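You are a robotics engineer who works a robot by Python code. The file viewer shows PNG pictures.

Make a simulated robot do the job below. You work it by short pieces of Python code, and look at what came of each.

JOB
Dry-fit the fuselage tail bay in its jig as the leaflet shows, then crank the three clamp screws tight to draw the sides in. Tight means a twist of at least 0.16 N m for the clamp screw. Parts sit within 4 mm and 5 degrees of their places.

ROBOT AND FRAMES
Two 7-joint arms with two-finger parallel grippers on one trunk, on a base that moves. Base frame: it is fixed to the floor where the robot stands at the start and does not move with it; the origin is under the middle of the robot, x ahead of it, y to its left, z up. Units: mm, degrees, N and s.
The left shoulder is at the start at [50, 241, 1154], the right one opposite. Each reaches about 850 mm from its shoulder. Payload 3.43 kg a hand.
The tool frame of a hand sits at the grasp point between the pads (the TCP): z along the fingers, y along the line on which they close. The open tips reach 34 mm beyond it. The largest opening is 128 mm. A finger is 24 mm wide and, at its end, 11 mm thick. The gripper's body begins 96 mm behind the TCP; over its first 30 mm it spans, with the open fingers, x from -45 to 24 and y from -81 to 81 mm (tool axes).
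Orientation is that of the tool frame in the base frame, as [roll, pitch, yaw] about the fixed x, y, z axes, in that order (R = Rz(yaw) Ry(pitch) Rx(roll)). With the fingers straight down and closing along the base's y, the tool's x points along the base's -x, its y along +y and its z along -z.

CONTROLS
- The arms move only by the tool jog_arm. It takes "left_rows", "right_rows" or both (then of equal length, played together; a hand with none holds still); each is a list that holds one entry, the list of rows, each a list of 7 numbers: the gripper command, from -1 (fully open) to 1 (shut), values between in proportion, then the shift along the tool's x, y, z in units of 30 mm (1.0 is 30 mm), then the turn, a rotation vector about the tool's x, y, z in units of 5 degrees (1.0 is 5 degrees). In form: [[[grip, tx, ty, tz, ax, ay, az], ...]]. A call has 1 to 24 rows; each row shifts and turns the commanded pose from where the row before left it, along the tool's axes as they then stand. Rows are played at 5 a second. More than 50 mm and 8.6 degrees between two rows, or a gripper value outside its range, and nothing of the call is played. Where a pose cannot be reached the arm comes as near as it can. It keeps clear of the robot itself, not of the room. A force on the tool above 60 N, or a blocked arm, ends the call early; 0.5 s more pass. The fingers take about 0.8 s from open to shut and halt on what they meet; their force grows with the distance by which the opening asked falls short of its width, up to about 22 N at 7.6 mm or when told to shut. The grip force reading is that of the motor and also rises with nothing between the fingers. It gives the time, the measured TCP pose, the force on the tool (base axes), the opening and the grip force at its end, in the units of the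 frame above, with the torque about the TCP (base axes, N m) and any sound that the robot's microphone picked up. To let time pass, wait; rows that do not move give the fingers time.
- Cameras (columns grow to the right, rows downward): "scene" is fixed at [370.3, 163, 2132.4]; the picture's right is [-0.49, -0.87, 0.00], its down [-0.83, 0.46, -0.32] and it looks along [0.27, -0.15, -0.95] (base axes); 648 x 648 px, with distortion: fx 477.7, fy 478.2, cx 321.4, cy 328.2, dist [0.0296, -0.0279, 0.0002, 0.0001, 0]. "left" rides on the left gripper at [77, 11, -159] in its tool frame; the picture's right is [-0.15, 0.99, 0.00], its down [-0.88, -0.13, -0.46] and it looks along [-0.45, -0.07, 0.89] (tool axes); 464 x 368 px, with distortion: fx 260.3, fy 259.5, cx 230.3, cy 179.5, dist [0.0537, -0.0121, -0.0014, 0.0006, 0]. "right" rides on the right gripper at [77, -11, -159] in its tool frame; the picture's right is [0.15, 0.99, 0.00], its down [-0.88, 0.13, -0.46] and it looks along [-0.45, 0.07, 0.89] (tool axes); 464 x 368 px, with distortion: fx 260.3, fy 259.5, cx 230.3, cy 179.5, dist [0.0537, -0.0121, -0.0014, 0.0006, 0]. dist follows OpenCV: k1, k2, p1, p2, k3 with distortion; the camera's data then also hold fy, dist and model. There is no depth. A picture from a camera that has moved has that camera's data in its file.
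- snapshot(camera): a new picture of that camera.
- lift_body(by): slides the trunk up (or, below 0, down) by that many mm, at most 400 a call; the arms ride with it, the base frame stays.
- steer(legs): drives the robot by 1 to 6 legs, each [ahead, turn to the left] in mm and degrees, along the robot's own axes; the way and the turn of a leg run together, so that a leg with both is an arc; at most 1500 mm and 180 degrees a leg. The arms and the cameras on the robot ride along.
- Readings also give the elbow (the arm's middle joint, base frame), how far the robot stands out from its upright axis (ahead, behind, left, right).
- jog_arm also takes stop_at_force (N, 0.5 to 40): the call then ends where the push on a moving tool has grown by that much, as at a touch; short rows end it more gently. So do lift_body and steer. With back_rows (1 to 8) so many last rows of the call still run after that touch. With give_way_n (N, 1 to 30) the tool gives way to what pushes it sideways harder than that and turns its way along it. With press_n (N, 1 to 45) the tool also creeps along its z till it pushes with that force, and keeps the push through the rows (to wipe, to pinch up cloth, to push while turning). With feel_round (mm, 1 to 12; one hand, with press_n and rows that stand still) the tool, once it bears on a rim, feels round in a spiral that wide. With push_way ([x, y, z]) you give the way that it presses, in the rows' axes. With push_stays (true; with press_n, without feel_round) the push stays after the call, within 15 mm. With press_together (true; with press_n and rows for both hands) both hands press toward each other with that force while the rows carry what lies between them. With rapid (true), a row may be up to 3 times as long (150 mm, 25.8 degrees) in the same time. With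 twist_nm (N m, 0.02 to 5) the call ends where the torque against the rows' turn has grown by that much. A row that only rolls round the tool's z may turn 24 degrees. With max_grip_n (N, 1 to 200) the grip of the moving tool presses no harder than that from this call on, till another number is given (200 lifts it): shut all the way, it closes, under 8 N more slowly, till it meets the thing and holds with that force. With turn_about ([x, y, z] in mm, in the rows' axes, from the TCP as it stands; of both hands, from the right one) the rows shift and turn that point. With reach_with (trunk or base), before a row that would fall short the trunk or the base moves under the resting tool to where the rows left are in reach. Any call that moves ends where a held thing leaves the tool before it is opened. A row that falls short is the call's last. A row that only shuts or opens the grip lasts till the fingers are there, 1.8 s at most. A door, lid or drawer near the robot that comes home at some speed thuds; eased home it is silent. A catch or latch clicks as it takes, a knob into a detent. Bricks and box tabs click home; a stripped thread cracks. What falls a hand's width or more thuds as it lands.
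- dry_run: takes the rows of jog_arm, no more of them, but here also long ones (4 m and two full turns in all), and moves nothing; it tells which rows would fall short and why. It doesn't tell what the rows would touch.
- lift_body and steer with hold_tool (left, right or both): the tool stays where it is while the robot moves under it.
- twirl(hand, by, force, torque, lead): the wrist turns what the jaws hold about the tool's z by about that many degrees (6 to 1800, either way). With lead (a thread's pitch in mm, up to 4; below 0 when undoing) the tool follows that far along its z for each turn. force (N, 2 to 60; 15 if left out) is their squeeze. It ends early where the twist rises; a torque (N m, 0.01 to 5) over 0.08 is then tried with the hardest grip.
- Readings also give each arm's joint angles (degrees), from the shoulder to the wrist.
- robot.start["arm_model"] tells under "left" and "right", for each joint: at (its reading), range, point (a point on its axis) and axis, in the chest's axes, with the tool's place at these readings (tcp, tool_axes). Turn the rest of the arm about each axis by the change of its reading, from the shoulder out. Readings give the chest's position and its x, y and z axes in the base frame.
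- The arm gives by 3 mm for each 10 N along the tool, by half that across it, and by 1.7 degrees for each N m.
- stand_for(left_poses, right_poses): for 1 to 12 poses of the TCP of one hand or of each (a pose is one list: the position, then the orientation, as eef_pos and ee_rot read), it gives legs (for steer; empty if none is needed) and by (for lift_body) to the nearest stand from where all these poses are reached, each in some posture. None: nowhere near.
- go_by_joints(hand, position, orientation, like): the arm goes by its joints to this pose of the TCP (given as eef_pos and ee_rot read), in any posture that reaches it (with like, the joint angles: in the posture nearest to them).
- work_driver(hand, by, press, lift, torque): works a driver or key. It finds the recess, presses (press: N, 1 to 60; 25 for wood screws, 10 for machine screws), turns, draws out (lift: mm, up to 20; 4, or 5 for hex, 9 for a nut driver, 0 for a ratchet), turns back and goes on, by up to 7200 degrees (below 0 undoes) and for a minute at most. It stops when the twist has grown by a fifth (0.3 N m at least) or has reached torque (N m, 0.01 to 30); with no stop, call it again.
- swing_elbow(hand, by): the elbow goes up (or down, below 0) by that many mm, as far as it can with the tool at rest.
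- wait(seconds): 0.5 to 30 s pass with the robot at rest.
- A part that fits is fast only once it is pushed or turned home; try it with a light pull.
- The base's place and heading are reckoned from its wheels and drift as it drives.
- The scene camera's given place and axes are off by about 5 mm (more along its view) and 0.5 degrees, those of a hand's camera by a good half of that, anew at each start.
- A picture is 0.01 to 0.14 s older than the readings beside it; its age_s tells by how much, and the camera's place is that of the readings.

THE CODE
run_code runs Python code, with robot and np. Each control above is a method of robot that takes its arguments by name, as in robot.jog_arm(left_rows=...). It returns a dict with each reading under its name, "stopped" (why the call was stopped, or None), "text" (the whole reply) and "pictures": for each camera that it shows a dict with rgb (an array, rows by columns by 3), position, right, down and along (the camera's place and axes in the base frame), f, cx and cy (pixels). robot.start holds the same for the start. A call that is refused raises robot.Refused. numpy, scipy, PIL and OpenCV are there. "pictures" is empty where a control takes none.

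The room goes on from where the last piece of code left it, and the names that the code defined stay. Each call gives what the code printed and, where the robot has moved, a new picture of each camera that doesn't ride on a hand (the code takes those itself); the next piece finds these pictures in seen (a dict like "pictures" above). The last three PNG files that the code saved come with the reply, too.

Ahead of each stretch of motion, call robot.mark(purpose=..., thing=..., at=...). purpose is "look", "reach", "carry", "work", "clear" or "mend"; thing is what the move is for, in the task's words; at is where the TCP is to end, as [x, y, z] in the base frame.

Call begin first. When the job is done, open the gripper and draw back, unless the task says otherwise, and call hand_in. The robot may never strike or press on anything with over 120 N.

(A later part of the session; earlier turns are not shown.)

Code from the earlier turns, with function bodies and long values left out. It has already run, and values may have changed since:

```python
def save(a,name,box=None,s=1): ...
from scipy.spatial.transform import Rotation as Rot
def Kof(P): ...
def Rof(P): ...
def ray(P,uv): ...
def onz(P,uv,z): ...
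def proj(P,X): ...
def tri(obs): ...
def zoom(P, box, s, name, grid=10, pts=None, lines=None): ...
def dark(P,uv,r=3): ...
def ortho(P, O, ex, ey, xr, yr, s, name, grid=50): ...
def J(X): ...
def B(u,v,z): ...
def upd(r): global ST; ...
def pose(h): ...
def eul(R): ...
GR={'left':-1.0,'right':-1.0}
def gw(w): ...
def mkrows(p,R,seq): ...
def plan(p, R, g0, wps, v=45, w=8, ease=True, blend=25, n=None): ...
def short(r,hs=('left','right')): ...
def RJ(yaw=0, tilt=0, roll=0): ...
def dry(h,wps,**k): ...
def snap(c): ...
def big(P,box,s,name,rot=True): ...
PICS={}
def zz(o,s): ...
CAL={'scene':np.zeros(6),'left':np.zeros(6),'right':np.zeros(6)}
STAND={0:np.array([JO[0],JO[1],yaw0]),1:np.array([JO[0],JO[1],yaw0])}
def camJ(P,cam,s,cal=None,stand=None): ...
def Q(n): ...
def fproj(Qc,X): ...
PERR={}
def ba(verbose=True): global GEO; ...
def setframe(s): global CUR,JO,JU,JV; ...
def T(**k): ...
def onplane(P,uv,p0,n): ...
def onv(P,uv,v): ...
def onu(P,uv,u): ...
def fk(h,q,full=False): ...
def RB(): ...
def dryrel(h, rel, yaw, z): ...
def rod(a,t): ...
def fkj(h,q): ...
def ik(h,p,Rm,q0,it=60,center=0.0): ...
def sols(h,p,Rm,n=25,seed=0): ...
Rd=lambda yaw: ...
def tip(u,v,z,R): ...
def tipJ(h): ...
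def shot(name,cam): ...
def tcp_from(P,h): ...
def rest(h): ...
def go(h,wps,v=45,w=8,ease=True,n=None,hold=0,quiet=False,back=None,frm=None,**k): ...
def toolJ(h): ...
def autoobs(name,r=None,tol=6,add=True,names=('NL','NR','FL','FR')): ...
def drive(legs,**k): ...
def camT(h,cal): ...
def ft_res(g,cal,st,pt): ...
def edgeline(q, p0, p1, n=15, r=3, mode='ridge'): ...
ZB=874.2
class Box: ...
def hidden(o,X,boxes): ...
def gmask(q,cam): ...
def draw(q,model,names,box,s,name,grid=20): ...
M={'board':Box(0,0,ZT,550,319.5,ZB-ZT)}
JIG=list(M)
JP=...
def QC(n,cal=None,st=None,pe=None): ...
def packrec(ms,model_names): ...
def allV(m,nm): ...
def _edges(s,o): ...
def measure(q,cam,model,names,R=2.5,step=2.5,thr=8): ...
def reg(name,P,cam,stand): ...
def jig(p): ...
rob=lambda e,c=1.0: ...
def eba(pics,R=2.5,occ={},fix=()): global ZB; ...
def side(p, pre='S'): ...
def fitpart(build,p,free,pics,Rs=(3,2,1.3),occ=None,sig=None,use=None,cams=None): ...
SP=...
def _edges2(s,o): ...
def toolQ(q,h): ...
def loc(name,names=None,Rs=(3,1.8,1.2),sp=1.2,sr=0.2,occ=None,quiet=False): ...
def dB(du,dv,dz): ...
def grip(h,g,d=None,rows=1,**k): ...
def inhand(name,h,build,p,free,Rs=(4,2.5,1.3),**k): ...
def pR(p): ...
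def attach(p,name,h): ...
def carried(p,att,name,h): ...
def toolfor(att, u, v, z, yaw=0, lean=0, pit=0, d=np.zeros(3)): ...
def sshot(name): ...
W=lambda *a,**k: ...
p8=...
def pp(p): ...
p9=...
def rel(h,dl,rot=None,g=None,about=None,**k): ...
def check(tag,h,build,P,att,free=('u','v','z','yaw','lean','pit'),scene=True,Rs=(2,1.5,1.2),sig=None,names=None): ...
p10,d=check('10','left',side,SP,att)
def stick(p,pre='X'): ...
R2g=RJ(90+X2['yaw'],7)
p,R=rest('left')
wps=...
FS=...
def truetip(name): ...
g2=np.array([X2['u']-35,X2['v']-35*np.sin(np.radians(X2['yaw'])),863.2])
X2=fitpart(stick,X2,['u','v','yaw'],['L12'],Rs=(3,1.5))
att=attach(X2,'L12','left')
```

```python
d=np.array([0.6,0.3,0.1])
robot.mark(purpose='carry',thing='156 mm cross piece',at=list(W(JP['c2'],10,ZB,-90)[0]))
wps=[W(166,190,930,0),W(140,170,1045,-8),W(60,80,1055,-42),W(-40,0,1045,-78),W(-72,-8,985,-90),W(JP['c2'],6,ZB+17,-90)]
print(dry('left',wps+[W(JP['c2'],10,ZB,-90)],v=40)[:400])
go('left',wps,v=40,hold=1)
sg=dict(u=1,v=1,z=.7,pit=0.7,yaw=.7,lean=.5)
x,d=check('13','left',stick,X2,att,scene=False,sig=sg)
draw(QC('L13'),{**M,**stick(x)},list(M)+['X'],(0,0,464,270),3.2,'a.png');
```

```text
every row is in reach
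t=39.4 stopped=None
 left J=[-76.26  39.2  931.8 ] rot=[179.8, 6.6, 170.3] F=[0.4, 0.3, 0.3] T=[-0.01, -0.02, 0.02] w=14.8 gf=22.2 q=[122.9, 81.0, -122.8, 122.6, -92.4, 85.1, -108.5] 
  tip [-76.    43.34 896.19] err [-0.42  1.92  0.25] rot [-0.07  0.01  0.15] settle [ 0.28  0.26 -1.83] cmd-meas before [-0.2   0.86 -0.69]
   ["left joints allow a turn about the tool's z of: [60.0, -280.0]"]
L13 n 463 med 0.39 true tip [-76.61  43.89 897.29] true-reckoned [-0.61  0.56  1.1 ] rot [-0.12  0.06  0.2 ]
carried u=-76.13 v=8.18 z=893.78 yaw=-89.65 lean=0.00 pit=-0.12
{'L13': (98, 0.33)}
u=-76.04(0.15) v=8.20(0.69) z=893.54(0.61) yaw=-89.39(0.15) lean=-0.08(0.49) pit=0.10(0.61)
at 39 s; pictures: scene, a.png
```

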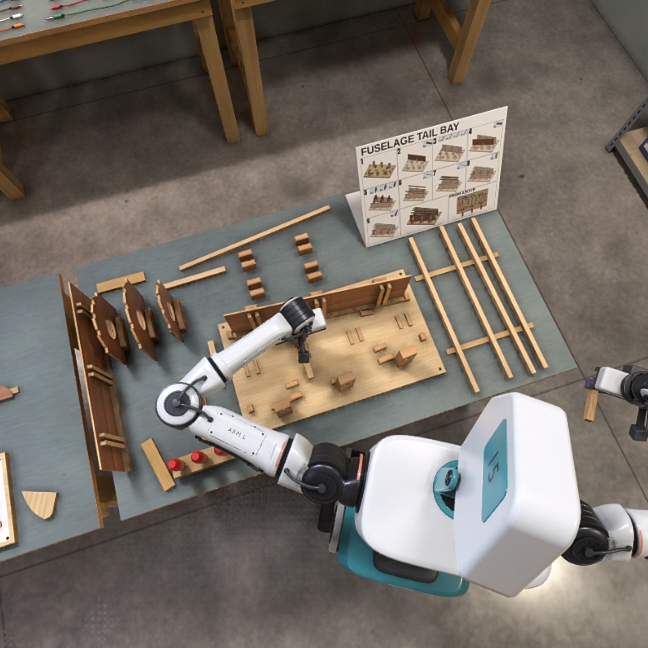

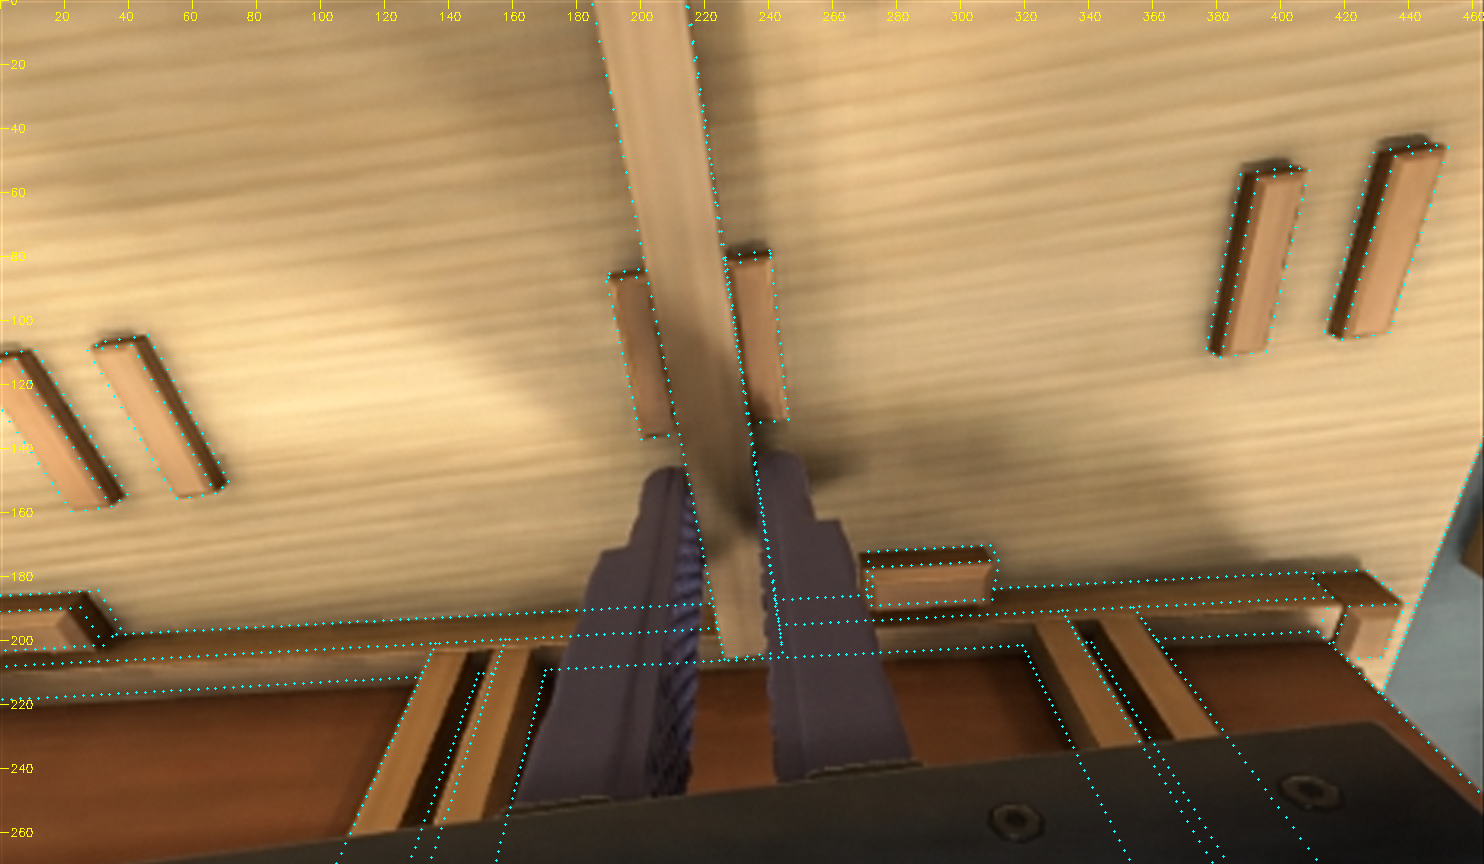

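```python
OCC={'L5':side(SP),'L4':side(SP),'L8':side(p8),'L9':side(p9),'L11':{**side(FS,'F'),**stick(X2)},'L12':{**side(FS,'F'),**stick(X2)},'L13':{**side(FS,'F'),**stick(x)}}
JPICS=['S0','L0','L1','R1','R4','L3','L4','L5','L8','L9','L11','L13']
for R_ in(2.2,1.5): eba(JPICS,R_,occ=OCC)
print({k:round(float(v),1) for k,v in JP.items()});print(CAL,STAND);print({p:PERR[p] for p in JPICS[1:]})
d=loc('L13',occ={**M,**stick(x)})
FS=fitpart(side,{**FS,'z':ZB},['u','v','yaw','lean','hl','d'],['S11','L13','L11'],Rs=(2.5,1.5),occ={**{k:M[k] for k in JIG},**stick(x)},sig=dict(u=1,v=1,yaw=.5,lean=.7,hl=1,d=1))
M.update(side(FS,'F'))
x=fitpart(stick,carried(X2,att,'L13','left'),['u','v','z','yaw','pit'],['L13'],Rs=(2,1.5),sig=sg)
draw(QC('L13'),{**M,**stick(x)},list(M)+['X'],(0,0,464,270),3.2,'a.png');
```

```text
{'S0': (564, 0.17), 'L0': (319, 0.15), 'L1': (839, 0.2), 'R1': (684, 0.18), 'R4': (376, 0.19), 'L3': (656, 0.19), 'L4': (479, 0.25), 'L5': (428, 0.22), 'L8': (554, 0.2), 'L9': (526, 0.2), 'L11': (171, 0.39), 'L13': (471, 0.17)}
{'S0': (563, 0.13), 'L0': (318, 0.13), 'L1': (823, 0.2), 'R1': (679, 0.13), 'R4': (367, 0.15), 'L3': (655, 0.17), 'L4': (474, 0.24), 'L5': (423, 0.2), 'L8': (524, 0.17), 'L9': (505, 0.15), 'L11': (159, 0.35), 'L13': (489, 0.14)}
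{'zb': 875.7, 'bu': 550.0, 'bv': 319.5, 'ca': 262.5, 'cb': 147.3, 'vc': 9.7, 'c1': -218.5, 'c2': -74.8, 'c3': 75.9, 'c4': 218.3, 'cg': 27.7, 'cw': 10.1, 'cl': 40.0, 'chh': 6.0, 'fu': 169.9, 'fu0': -0.3, 'fv': 113.0, 'fsu': 36.2, 'fsv': 27.8, 'fh': 109.8, 'fch': 2.8, 'nu': 170.1, 'nu0': 3.1, 'nv': -111.2, 'nsu': 40.0, 'nsv': 23.9, 'nh': 97.4, 'ku': 128.3, 'fo': 108.3, 'fow': 17.4, 'foh': 18.2, 'fi': 74.3, 'fiw': 14.3, 'fih': 10.9, 'ni': -54.2, 'niw': 13.3, 'nih': 10.6, 'no': -89.1, 'now': 14.7, 'noh': 18.2, 'kl': 35.5, 'su': 248.7, 'ssu': 15.0, 'ssv': 19.4, 'sh': 18.6, 'fs': 93.0, 'ns': -73.1, 'gu': 170.2, 'gu0': 0.0, 'gd': 22.9, 'gv': -90.4, 'gsu': 10.0, 'gsv': 14.1, 'gh': 18.9, 'tp': 5.0}
{'scene': array([-3.4 ,  0.72,  5.63, -0.3 , -0.03,  0.3 ]), 'left': array([ 1.36, -1.46, -1.59,  0.04, -0.16, -0.15]), 'right': array([-1.28,  2.56, -0.05,  0.02,  0.21,  0.03])} {0: array([ 682.04,  -35.07, -100.99]), 1: array([ 676.21,  -34.15, -100.77]), 2: array([ 677.87,  -29.79, -100.38])}
{'L0': array([-0.07, -0.19,  0.32, -0.07, -0.03, -0.04]), 'L1': array([-0.15, -0.09,  0.27,  0.03,  0.  , -0.04]), 'R1': array([ 0.47, -0.34, -0.27, -0.09, -0.07,  0.03]), 'R4': array([-0.26,  0.41,  0.25,  0.08,  0.07, -0.03]), 'L3': array([-0.24, -0.22, -0.38, -0.03,  0.02, -0.03]), 'L4': array([-0.16,  0.2 ,  0.44,  0.08,  0.1 , -0.03]), 'L5': array([ 0.07, -0.08,  0.04, -0.02, -0.  , -0.02]), 'L8': array([ 0.08, -1.26,  0.1 , -0.11, -0.02,  0.04]), 'L9': array([-0.41,  0.76, -0.3 ,  0.08,  0.02, -0.  ]), 'L11': array([ 0.02, -0.17, -0.04, -0.04,  0.01,  0.  ]), 'L13': array([ 0.42,  0.49, -0.58,  0.04, -0.06,  0.09])}
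L13 n 484 med 0.18 true tip [-76.63  43.67 897.05] true-reckoned [-0.58  0.31  0.86] rot [ 0.04 -0.01  0.11]
{'S11': (285, 0.39), 'L13': (225, 0.51)}
u=0.98(0.15) v=98.34(0.30) yaw=-4.91(0.07) lean=-0.36(0.21) hl=15.05(0.45) d=11.42(0.36)
{'L13': (102, 0.32)}
u=-76.11(0.11) v=8.05(0.69) z=893.26(0.61) yaw=-89.38(0.15) pit=0.29(0.60)
at 39 s; pictures: a.png
```

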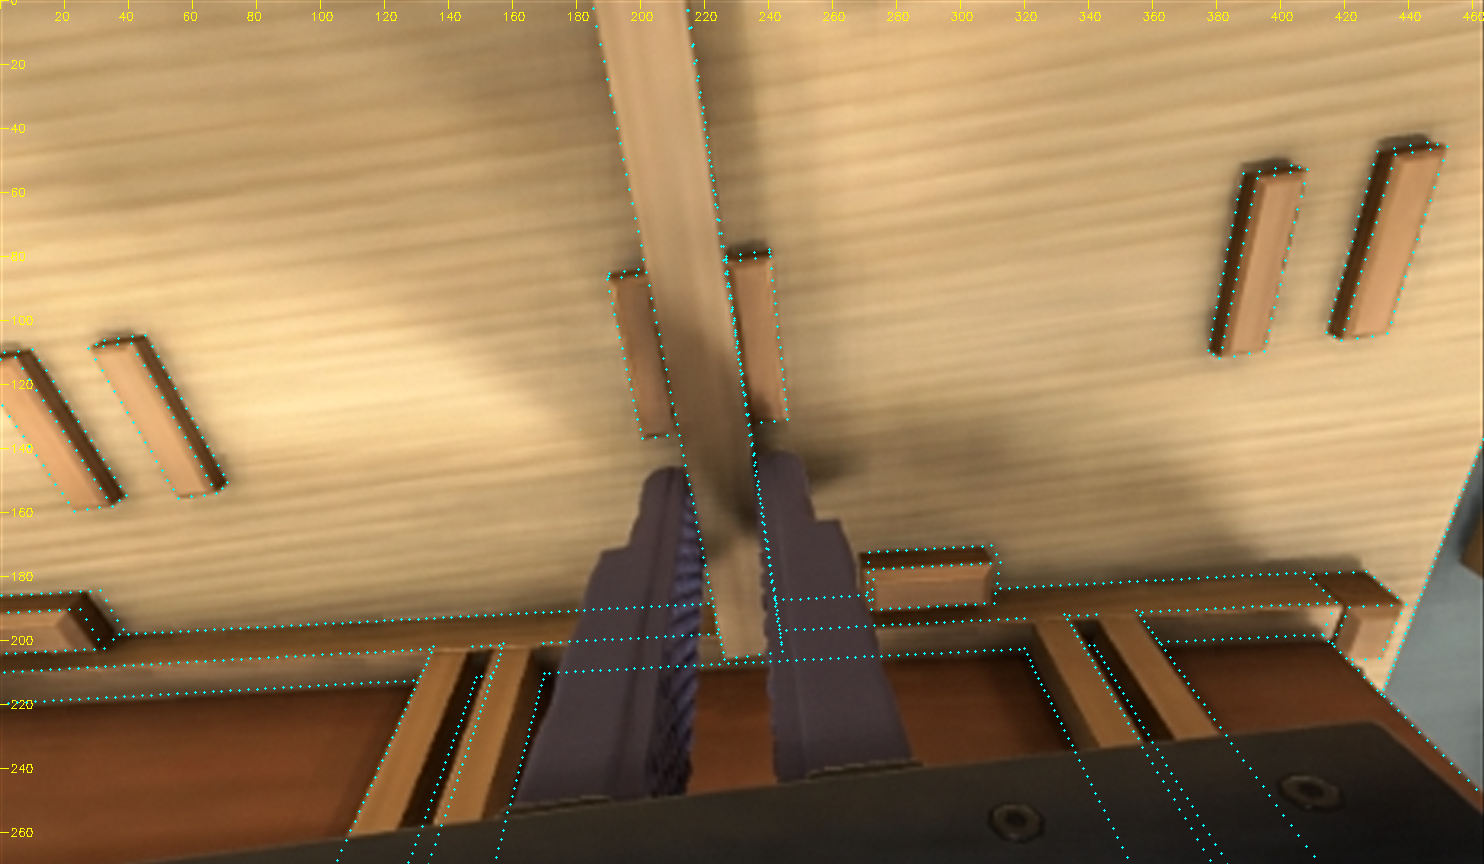

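```python
SP.update(hl=16,d=12);FS.update(hl=16,d=12)
FS=fitpart(side,FS,['u','v','yaw','lean'],['S11','L13'],Rs=(2,1.5),occ={**{k:M[k] for k in JIG},**stick(x)},sig=dict(u=1,v=1,yaw=.5,lean=.7));M.update(side(FS,'F'))
du,dv=JP['c2']-x['u'],9.6-x['v']
r=rel('left',[(du,dv,-3),(du,dv,ZB-x['z']-3)],rot=(0,0,-0.5),about=(x['u'],x['v'],x['z']),v=4,ease=False,stop_at_force=4)
x,d=check('14','left',stick,X2,att,scene=False,sig=sg)
draw(QC('L14'),{**M,**stick(x)},list(M)+['X'],(100,0,400,250),3.6,'a.png');
```

```text
{'S11': (288, 0.47), 'L13': (228, 0.51)}
u=0.86(0.13) v=98.55(0.20) yaw=-4.89(0.06) lean=0.07(0.20)
t=41.2 stopped=stopped in row 6 (left hand): the force on the tool changed by as much as was asked; the commanded pose now lies on the row's line, as far along as the tool got
 left J=[-72.06  39.39 917.  ] rot=[180.0, 6.6, 169.8] F=[0.1, 0.6, 1.4] T=[0.01, 0.0, -0.01] w=14.8 gf=22.2 q=[120.6, 80.7, -123.4, 122.7, -94.1, 82.8, -108.3] 
  tip [-75.18  43.58 883.14] err [-0.62 -1.33  7.51] rot [ 0.13 -0.01  0.14] settle [-3.04  0.31 -0.08] cmd-meas before [ 0.43 -1.92 -0.25]
   ["left joints allow a turn about the tool's z of: [60.0, -280.0]", "stopped in row 6 (left hand): the force on the tool changed by as much as was asked; the commanded pose now lies on the row's line, as far along as the tool got"]
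L14 n 457 med 0.19 true tip [-74.52  42.94 882.3 ] true-reckoned [ 0.66 -0.63 -0.84] rot [-0.05 -0.08 -0.03]
carried u=-74.38 v=7.23 z=878.76 yaw=-90.20 lean=0.02 pit=-0.06
{'L14': (93, 0.3)}
u=-74.35(0.14) v=7.31(0.69) z=878.59(0.60) yaw=-89.92(0.14) lean=-0.02(0.50) pit=0.21(0.60)
at 41 s; pictures: scene, a.png
```

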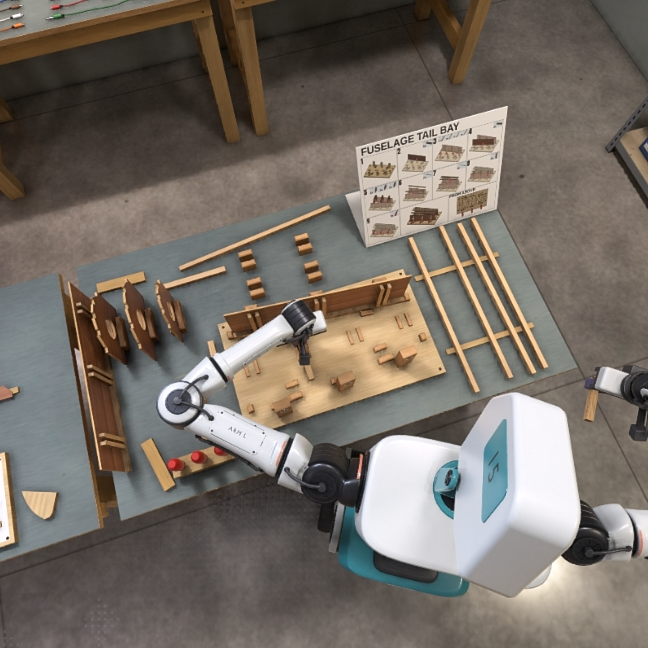

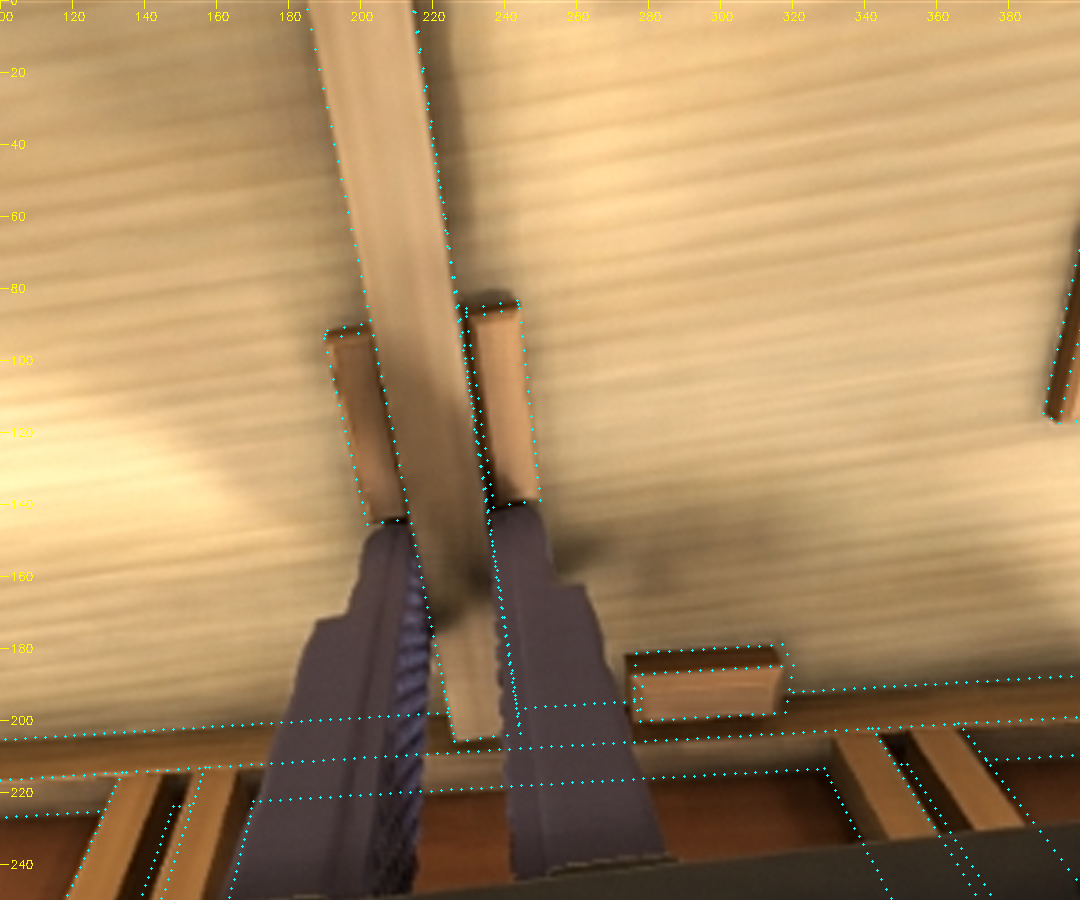

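```python
r=rel('left',[(-0.2,2.6,0),(-0.3,2.8,-3.3)],v=2.5,ease=False,stop_at_force=4)
x,d=check('15','left',stick,X2,att,scene=False,sig=sg)
draw(QC('L15'),{**M,**stick(x)},list(M)+['X'],(100,0,400,250),3.6,'a.png');
```

```text
t=42.5 stopped=stopped in row 3 (left hand): the force on the tool changed by as much as was asked; the commanded pose now lies on the row's line, as far along as the tool got
 left J=[-72.87  40.46 916.3 ] rot=[179.9, 6.7, 169.8] F=[-0.1, 0.6, -0.1] T=[0.02, -0.02, -0.04] w=14.8 gf=21.9 q=[120.4, 80.7, -123.2, 122.6, -94.1, 82.8, -108.4] 
  tip [-74.21  43.47 883.92] err [ 1.21 -2.96  4.08] rot [-0.12 -0.07 -0.04] settle [-1.32 -0.93  1.4 ] cmd-meas before [0. 0. 0.]
   ["left joints allow a turn about the tool's z of: [60.0, -280.0]", "stopped in row 3 (left hand): the force on the tool changed by as much as was asked; the commanded pose now lies on the row's line, as far along as the tool got"]
L15 n 453 med 0.19 true tip [-74.54  43.61 882.32] true-reckoned [-0.34  0.14 -1.6 ] rot [-0.07  0.02  0.01]
carried u=-74.40 v=7.90 z=878.74 yaw=-90.19 lean=0.02 pit=0.01
{'L15': (94, 0.22)}
u=-74.35(0.14) v=7.93(0.69) z=878.60(0.60) yaw=-89.90(0.14) lean=0.00(0.50) pit=0.23(0.60)
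at 42 s; pictures: scene, a.png
```

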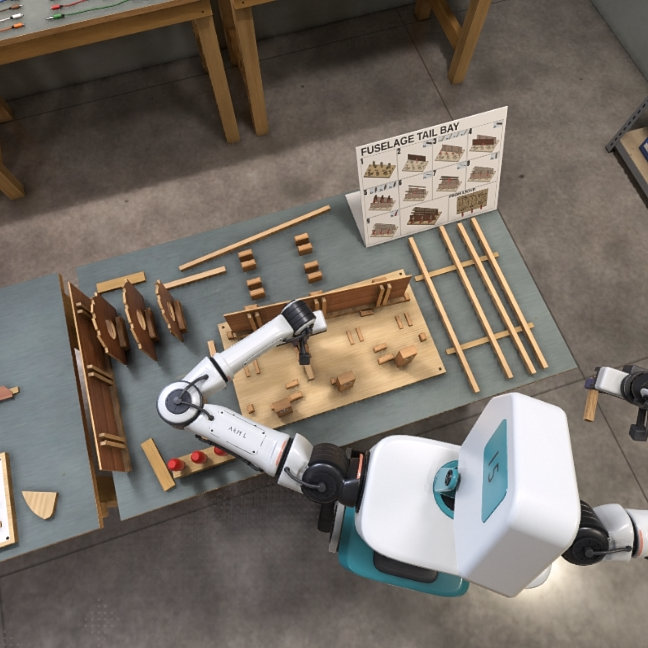

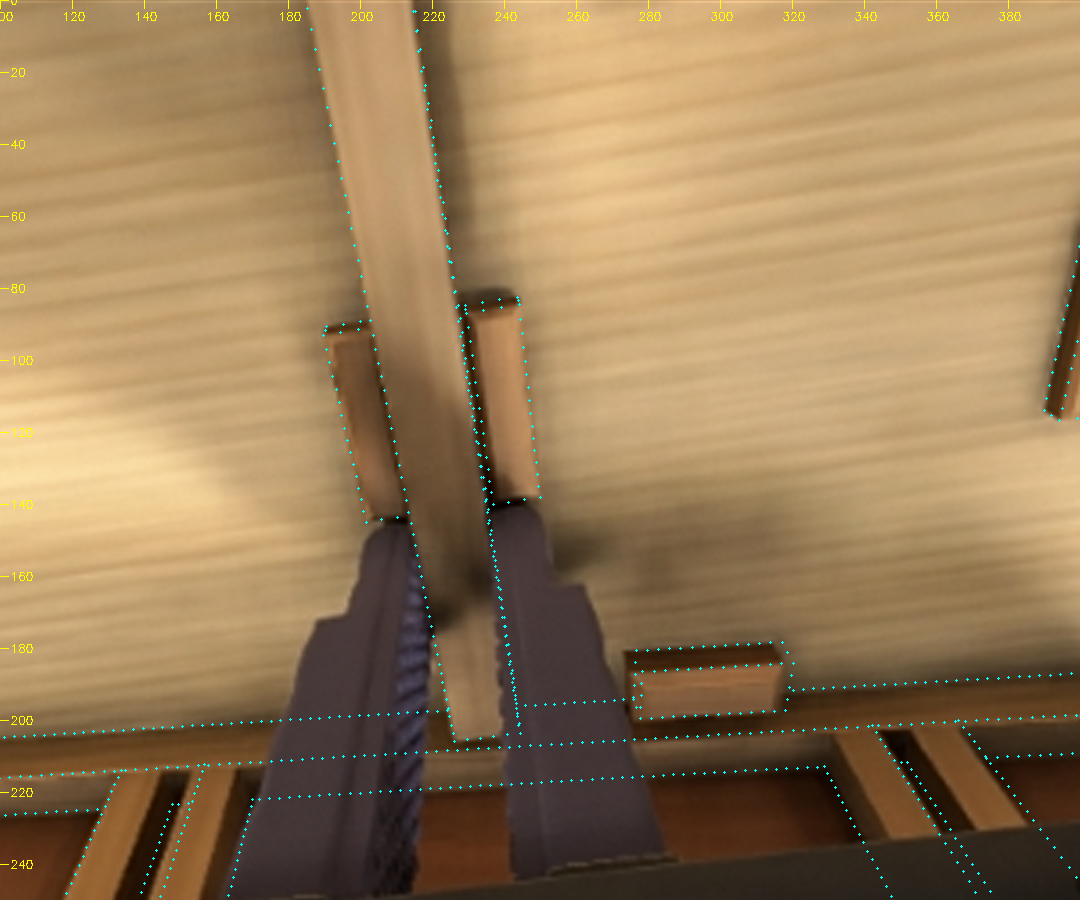

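```python
ZT=857.8
SP.update(H=149.6,hl=14.5,gh=135,z=ZT);X2['h']=14.5
att=(att[0]+att[1]@np.array([0,0,-2.5]),att[1])
r=rel('left',[(-0.3,3.2,0.3)],v=1.6,ease=False)
x,d=check('16','left',stick,X2,att,scene=False,sig=sg)
FS=fitpart(side,{**FS,'H':149.6,'hl':14.5,'gh':135},['u','v','yaw','lean','hl','d'],['S11','L13','L16'],Rs=(2,1.5),occ={**{k:M[k] for k in JIG},**stick(x)},sig=dict(u=1,v=1,yaw=.5,lean=.7,hl=1,d=1));M.update(side(FS,'F'))
draw(QC('L16'),{**M,**stick(x)},list(M)+['X'],(100,0,400,250),3.6,'a.png');
```

```text
t=43.3 stopped=None
 left J=[-74.19  43.78 916.9 ] rot=[179.9, 6.6, 169.8] F=[-1.7, 0.7, 0.0] T=[0.08, 0.01, 0.03] w=14.8 gf=21.7 q=[120.2, 80.5, -123.1, 121.8, -93.9, 82.7, -108.9] 
  tip [-75.78  47.52 882.6 ] err [-1.24  0.92 -1.61] rot [0.08 0.11 0.04] settle [-1.54 -0.12 -0.52] cmd-meas before [0. 0. 0.]
   ["left joints allow a turn about the tool's z of: [60.0, -280.0]"]
L16 n 474 med 0.20 true tip [-75.45  46.71 882.38] true-reckoned [ 0.33 -0.81 -0.22] rot [ 0.01 -0.2  -0.05]
carried u=-75.31 v=10.99 z=876.32 yaw=-90.22 lean=0.19 pit=-0.03
{'L16': (91, 0.19)}
u=-75.22(0.16) v=10.89(0.72) z=876.18(0.60) yaw=-89.95(0.14) lean=0.16(0.49) pit=0.07(0.61)
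{'S11': (281, 0.54), 'L13': (226, 0.51), 'L16': (191, 0.4)}
u=0.48(0.10) v=98.43(0.23) yaw=-5.03(0.05) lean=0.29(0.20) hl=16.32(0.30) d=11.41(0.24)
at 43 s; pictures: scene, a.png
```

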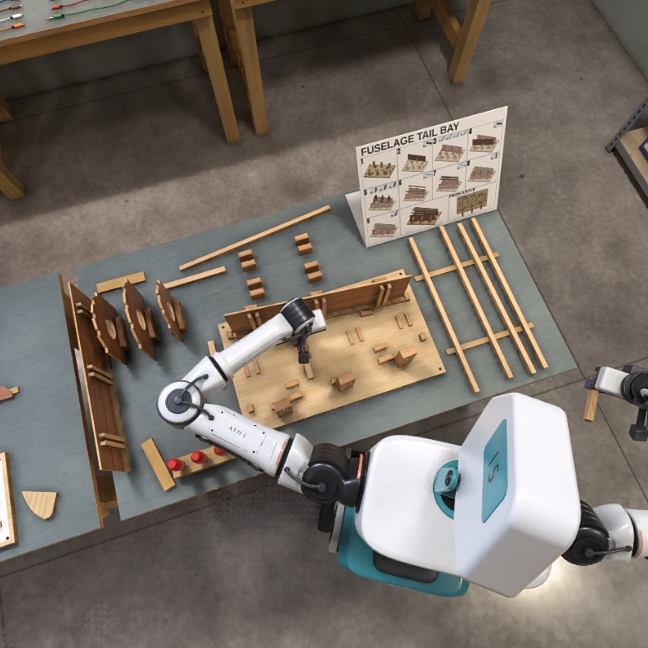

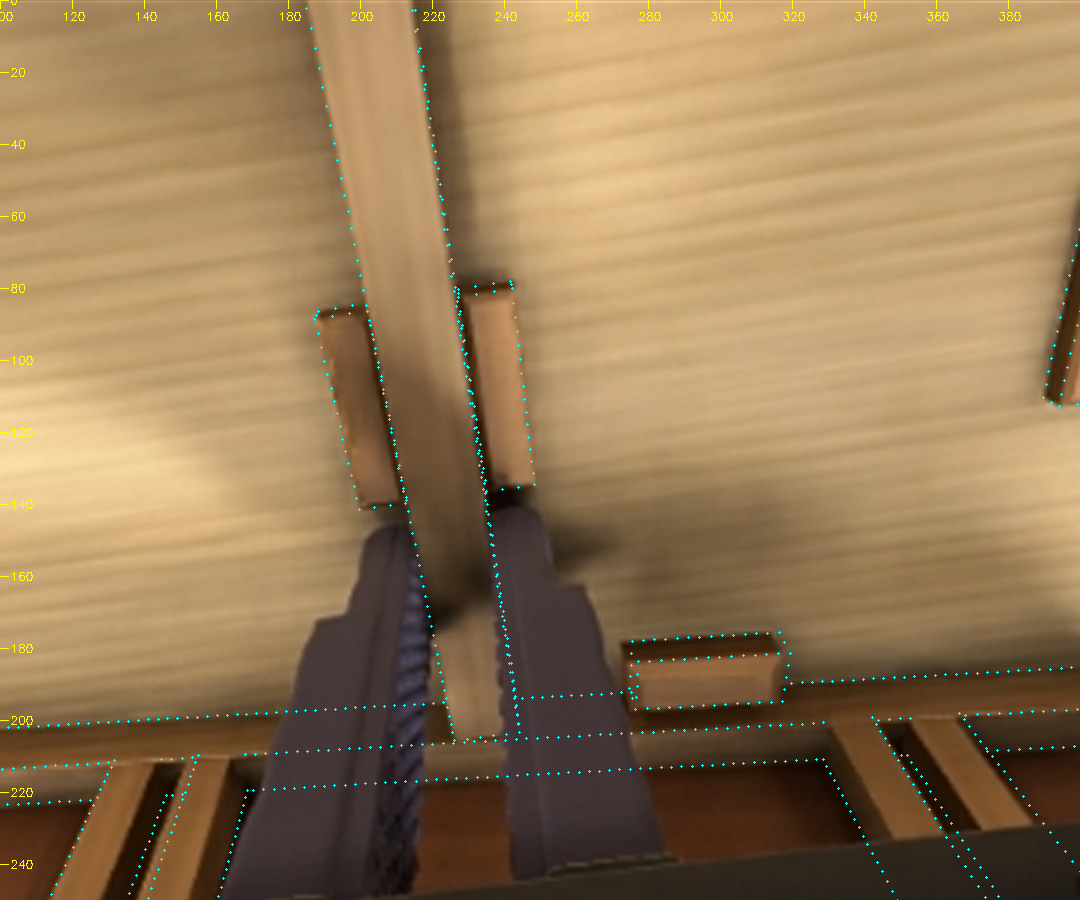

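```python
M['X2']=stick({**x,'z':ZB,'pit':0,'lean':0})['X'];X2f=x
def go2(wl,wr,v=45,w=8,hold=0,**k):
    pl,Rl=rest('left');pr,Rr=rest('right')
    n=max(len(plan(pl,Rl,GR['left'],wl,v=v,w=w)),len(plan(pr,Rr,GR['right'],wr,v=v,w=w)))
    sl=plan(pl,Rl,GR['left'],wl,v=v,w=w,n=n);sr=plan(pr,Rr,GR['right'],wr,v=v,w=w,n=n);sl+=[sl[-1]]*hold;sr+=[sr[-1]]*hold
    rl=mkrows(pl,Rl,sl);rr=mkrows(pr,Rr,sr)
    if k.pop('dry',False): return robot.dry_run(left_rows=[rl[:24]],right_rows=[rr[:24]])['text']
    for i in range(0,len(rl),24):
        r=upd(robot.jog_arm(left_rows=[rl[i:i+24]],right_rows=[rr[i:i+24]],**k))
        if r['stopped']: break
    GR['left']=rl[-1][0];GR['right']=rr[-1][0];print(short(r));return r
X4=dict(u=578,v=150.3,z=ZT,L=105,w=16,h=14.5,yaw=-99.1)
X4=fitpart(stick,X4,['u','v','yaw','L'],['R2','S0','R1'],occ={},Rs=(4,2,1.5))
X4=fitpart(stick,X4,['u','v','yaw','z'],['R3'],occ={},Rs=(5,3,1.5),sig=dict(z=1))
att4=attach(X4,'R3','right');print(att4)
X3=fitpart(stick,dict(u=-307,v=55.5,z=ZT,L=130.5,w=16,h=14.5,yaw=-90.7),['u','v','yaw','L'],['S0','R1','L1'],occ={k:M[k] for k in JIG})
R3g=RJ(X3['yaw']+90,0);ax=np.array([np.cos(np.radians(X3['yaw'])),np.sin(np.radians(X3['yaw'])),0]);g3=np.array([X3['u'],X3['v'],861.5])+37*ax
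p,R=rest('left')
wl=[(p+dB(0,-8,70),R),(tip(-150,10,1000,RJ(0,3)),RJ(0,3)),(tip(g3[0]+10,g3[1],975,R3g),R3g),(tip(g3[0],g3[1],900,R3g),R3g,gw(32))]
W4=lambda *a,**k:toolfor(att4,*a,**k)
wr=[W4(330,-130,1040,-105),W4(235,-10,1000,-92),W4(JP['c4'],2,950,-90),W4(JP['c4'],5,ZB+19,-90)]
print(go2(wl,wr,dry=True))
```

```text
{'R2': (110, 0.19), 'S0': (38, 0.5), 'R1': (26, 0.75)}
u=578.50(0.10) v=151.81(0.28) yaw=-99.48(0.17) L=105.72(0.57)
{'R3': (101, 0.13)}
u=580.91(0.11) v=151.78(0.22) yaw=-99.10(0.19) z=858.06(0.62)
(array([32.86,  0.15, 30.55]), array([[ 0.97,  0.  , -0.26],
       [ 0.  , -1.  , -0.  ],
       [-0.26,  0.  , -0.97]]))
{'S0': (47, 0.19), 'R1': (67, 0.18), 'L1': (41, 0.2)}
u=-307.59(0.22) v=56.29(0.82) yaw=-90.78(0.36) L=130.57(1.59)
every row is in reach
at 43 s; pictures: scene
```

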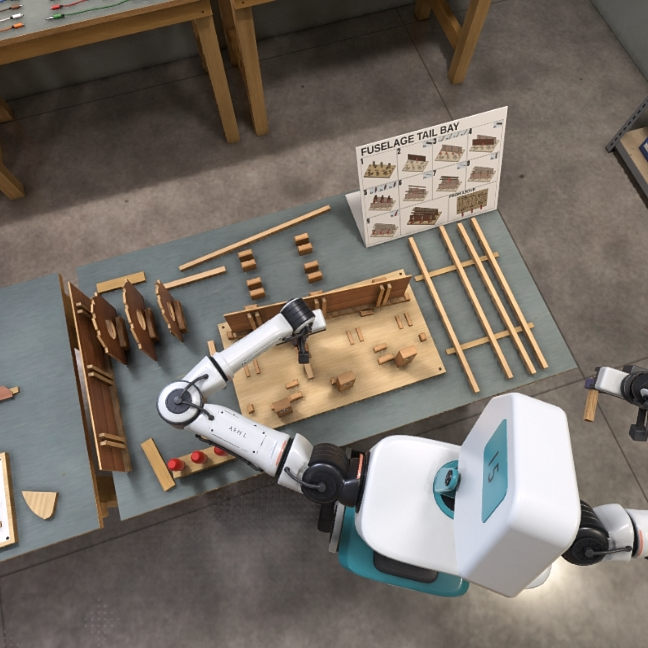

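```python
robot.mark(purpose='clear',thing='156 mm cross piece',at=list(wl[0][0]))
grip('left',gw(30))
robot.mark(purpose='carry',thing='shortest cross piece',at=list(wr[-1][0]))
go2(wl,wr,v=40,hold=1)
x4,d4=check('17','right',stick,X4,att4,scene=False,sig=sg)
shot('L17','left');d=loc('L17')
draw(QC('R17'),{**M,**stick(x4)},list(M)+['X'],(0,0,464,270),3.2,'a.png');draw(QC('L17'),{**M,**stick(X3)},list(M)+['X'],(0,0,464,270),3.2,'b.png');
```

```text
t=44.1 stopped=None
 left J=[-73.55  45.83 917.3 ] rot=[179.9, 6.6, 169.8] F=[-0.1, 0.0, 0.4] T=[0.0, 0.02, -0.03] w=30.1 gf=0.0 q=[120.2, 80.3, -123.1, 121.5, -93.8, 82.6, -109.0] tip [-73.62  49.74 883.53]
t=48.2 stopped=None
 left J=[-306.57   19.83  935.5 ] rot=[179.7, 0.3, 168.5] F=[-0.3, -0.4, -0.4] T=[0.01, 0.0, -0.01] w=31.9 gf=0.0 q=[101.0, 113.7, -93.5, 110.7, -92.2, 97.6, -153.7]
 right J=[219.26  26.86 930.8 ] rot=[-179.8, 14.8, 170.1] F=[0.2, 0.0, -0.5] T=[-0.01, -0.01, -0.01] w=14.9 gf=21.8 q=[98.7, -6.4, -101.3, 67.6, -87.7, 71.2, -136.1]
R17 n 357 med 0.22 true tip [219.22  36.06 896.82] true-reckoned [-0.1   0.04 -1.22] rot [ 0.03 -0.15  0.12]
carried u=219.32 v=3.42 z=891.71 yaw=-89.75 lean=0.23 pit=-0.24
{'R17': (102, 0.42)}
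u=219.59(0.21) v=3.46(0.30) z=891.92(0.57) yaw=-89.80(0.26) lean=0.23(0.49) pit=-0.26(0.44)
L17 n 221 med 0.17 true tip [-307.54   20.27  899.81] true-reckoned [-0.34  0.28 -0.61] rot [0.09 0.02 0.07]
at 48 s; pictures: scene, a.png, b.png
```

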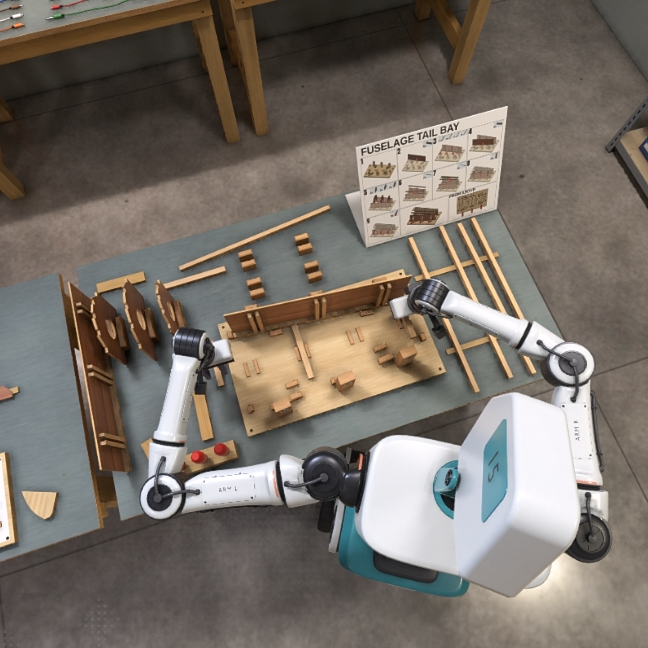

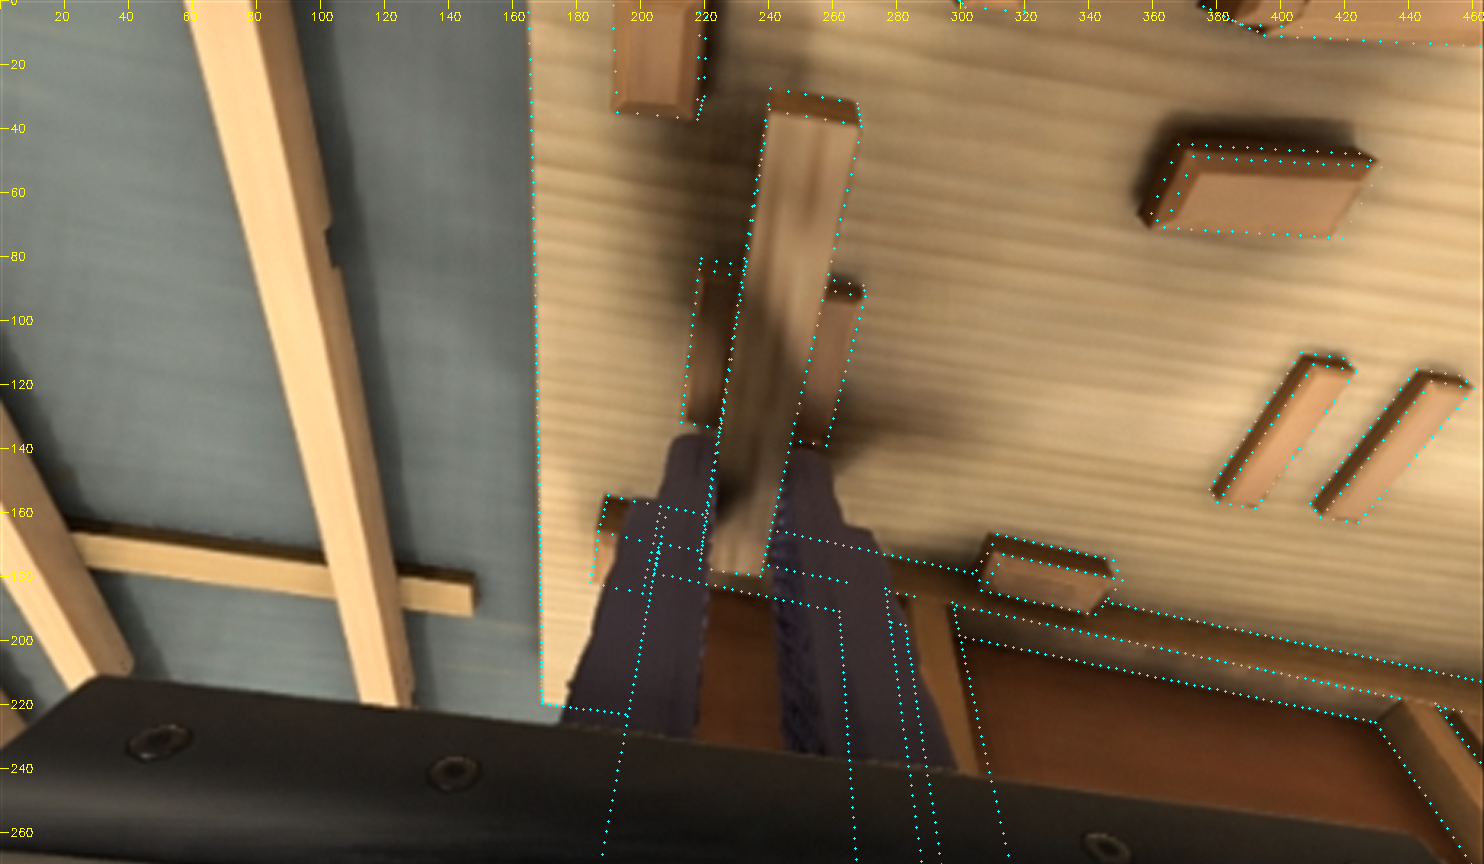

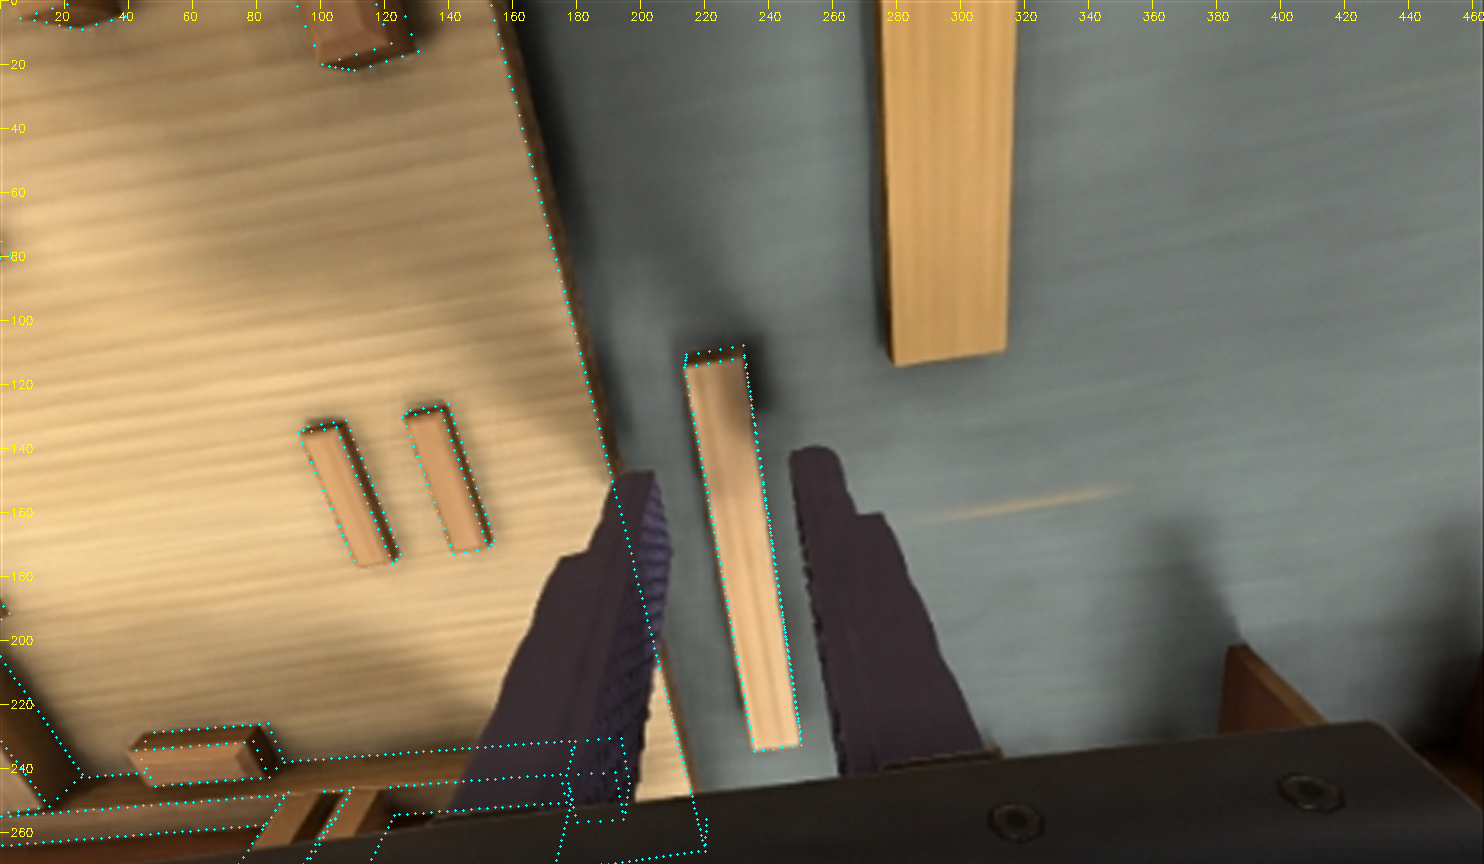

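```python
du,dv=JP['c4']-x4['u'],9.5-x4['v']
r=rel('right',[(du,dv-1,-3),(du,dv,-7),(du,dv,ZB-x4['z']-2.5)],v=4,ease=False,stop_at_force=4)
x4,d4=check('18','right',stick,X4,att4,scene=False,sig=sg)
draw(QC('R18'),{**M,**stick(x4)},list(M)+['X'],(100,0,400,250),3.6,'a.png');
```

```text
t=50.1 stopped=stopped in row 6 (right hand): the force on the tool changed by as much as was asked; the commanded pose now lies on the row's line, as far along as the tool got
 right J=[216.41  34.67 920.  ] rot=[-179.8, 14.8, 170.0] F=[-0.1, 0.2, 0.7] T=[0.0, -0.01, -0.01] w=14.9 gf=21.9 q=[97.3, -8.0, -101.9, 64.8, -88.2, 70.5, -137.2] 
  tip [217.28  44.02 887.49] err [-0.73  1.97  8.18] rot [-0.06  0.03  0.11] settle [0.76 0.63 0.35] cmd-meas before None
   ["right joints allow a turn about the tool's z of: [310.0, -30.0]", "stopped in row 6 (right hand): the force on the tool changed by as much as was asked; the commanded pose now lies on the row's line, as far along as the tool got"]
R18 n 311 med 0.23 true tip [217.    43.4  886.02] true-reckoned [-0.28 -0.62 -1.47] rot [-0.05 -0.11 -0.02]
carried u=217.08 v=10.75 z=880.96 yaw=-89.77 lean=0.25 pit=-0.33
{'R18': (96, 0.2)}
u=217.41(0.20) v=10.83(0.31) z=881.08(0.58) yaw=-89.89(0.27) lean=0.24(0.49) pit=-0.33(0.48)
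at 50 s; pictures: scene, a.png
```

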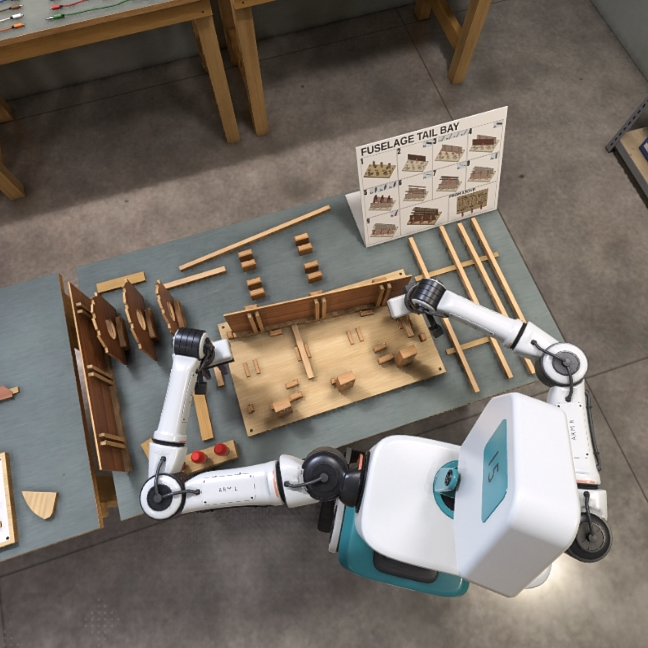

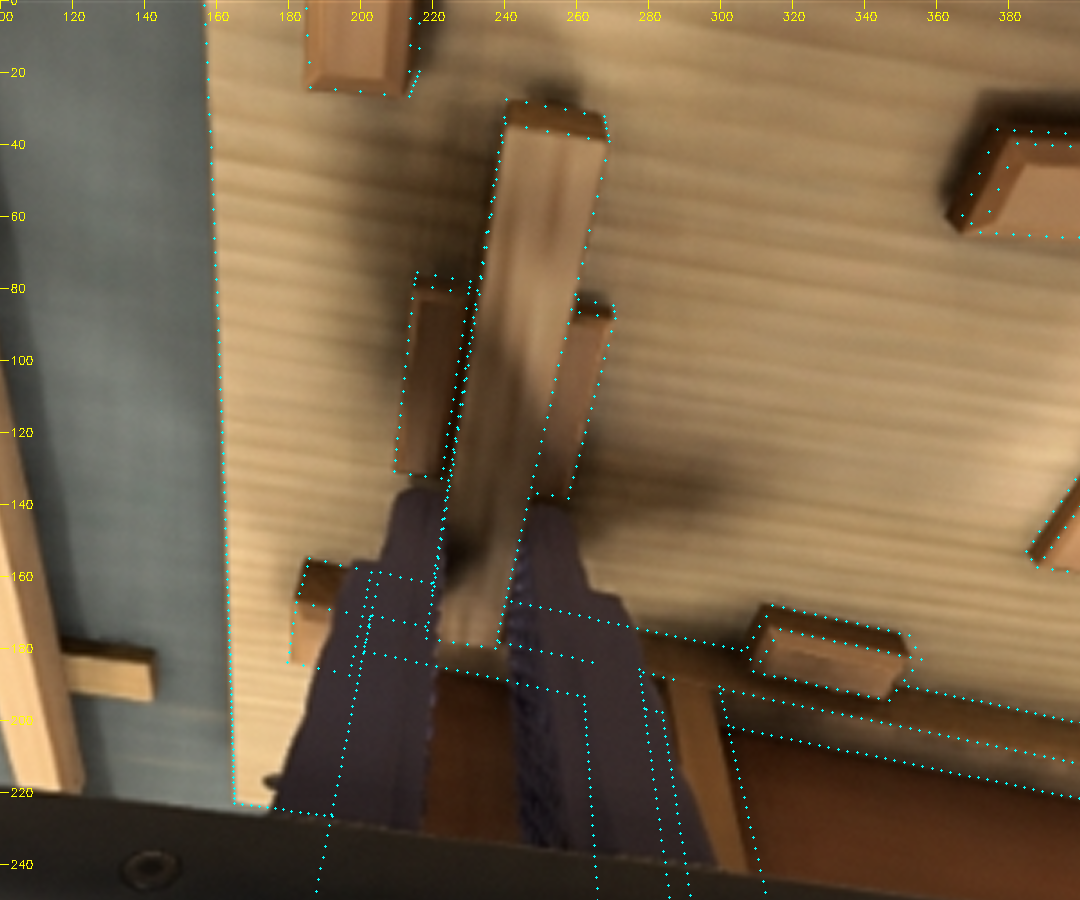

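```python
r=rel('right',[(1.3,-0.3,0.2),(1.3,-0.3,-8)],v=2.5,ease=False,stop_at_force=5)
x4,d4=check('19','right',stick,X4,att4,scene=False,sig=sg)
```

```text
t=51.3 stopped=stopped in row 4 (right hand): the force on the tool changed by as much as was asked; the commanded pose now lies on the row's line, as far along as the tool got
 right J=[217.53  34.07 919.  ] rot=[-179.8, 15.1, 169.9] F=[-0.2, -1.0, -0.1] T=[-0.05, 0.03, -0.04] w=14.9 gf=21.6 q=[97.3, -7.8, -102.0, 65.3, -88.5, 70.3, -136.8] 
  tip [219.55  43.74 884.66] err [ 0.94 -0.05  5.15] rot [-0.04 -0.12 -0.17] settle [ 1.86  0.89 -1.49] cmd-meas before [0. 0. 0.]
   ["right joints allow a turn about the tool's z of: [310.0, -30.0]", "stopped in row 4 (right hand): the force on the tool changed by as much as was asked; the commanded pose now lies on the row's line, as far along as the tool got"]
R19 n 287 med 0.26 true tip [217.87  43.14 885.01] true-reckoned [-1.68 -0.6   0.35] rot [0.03 0.   0.07]
carried u=217.89 v=10.51 z=879.84 yaw=-89.86 lean=0.15 pit=-0.13
{'R19': (95, 0.21)}
u=218.21(0.19) v=10.60(0.31) z=879.91(0.59) yaw=-89.94(0.26) lean=0.14(0.49) pit=-0.13(0.49)
at 51 s; pictures: scene
```

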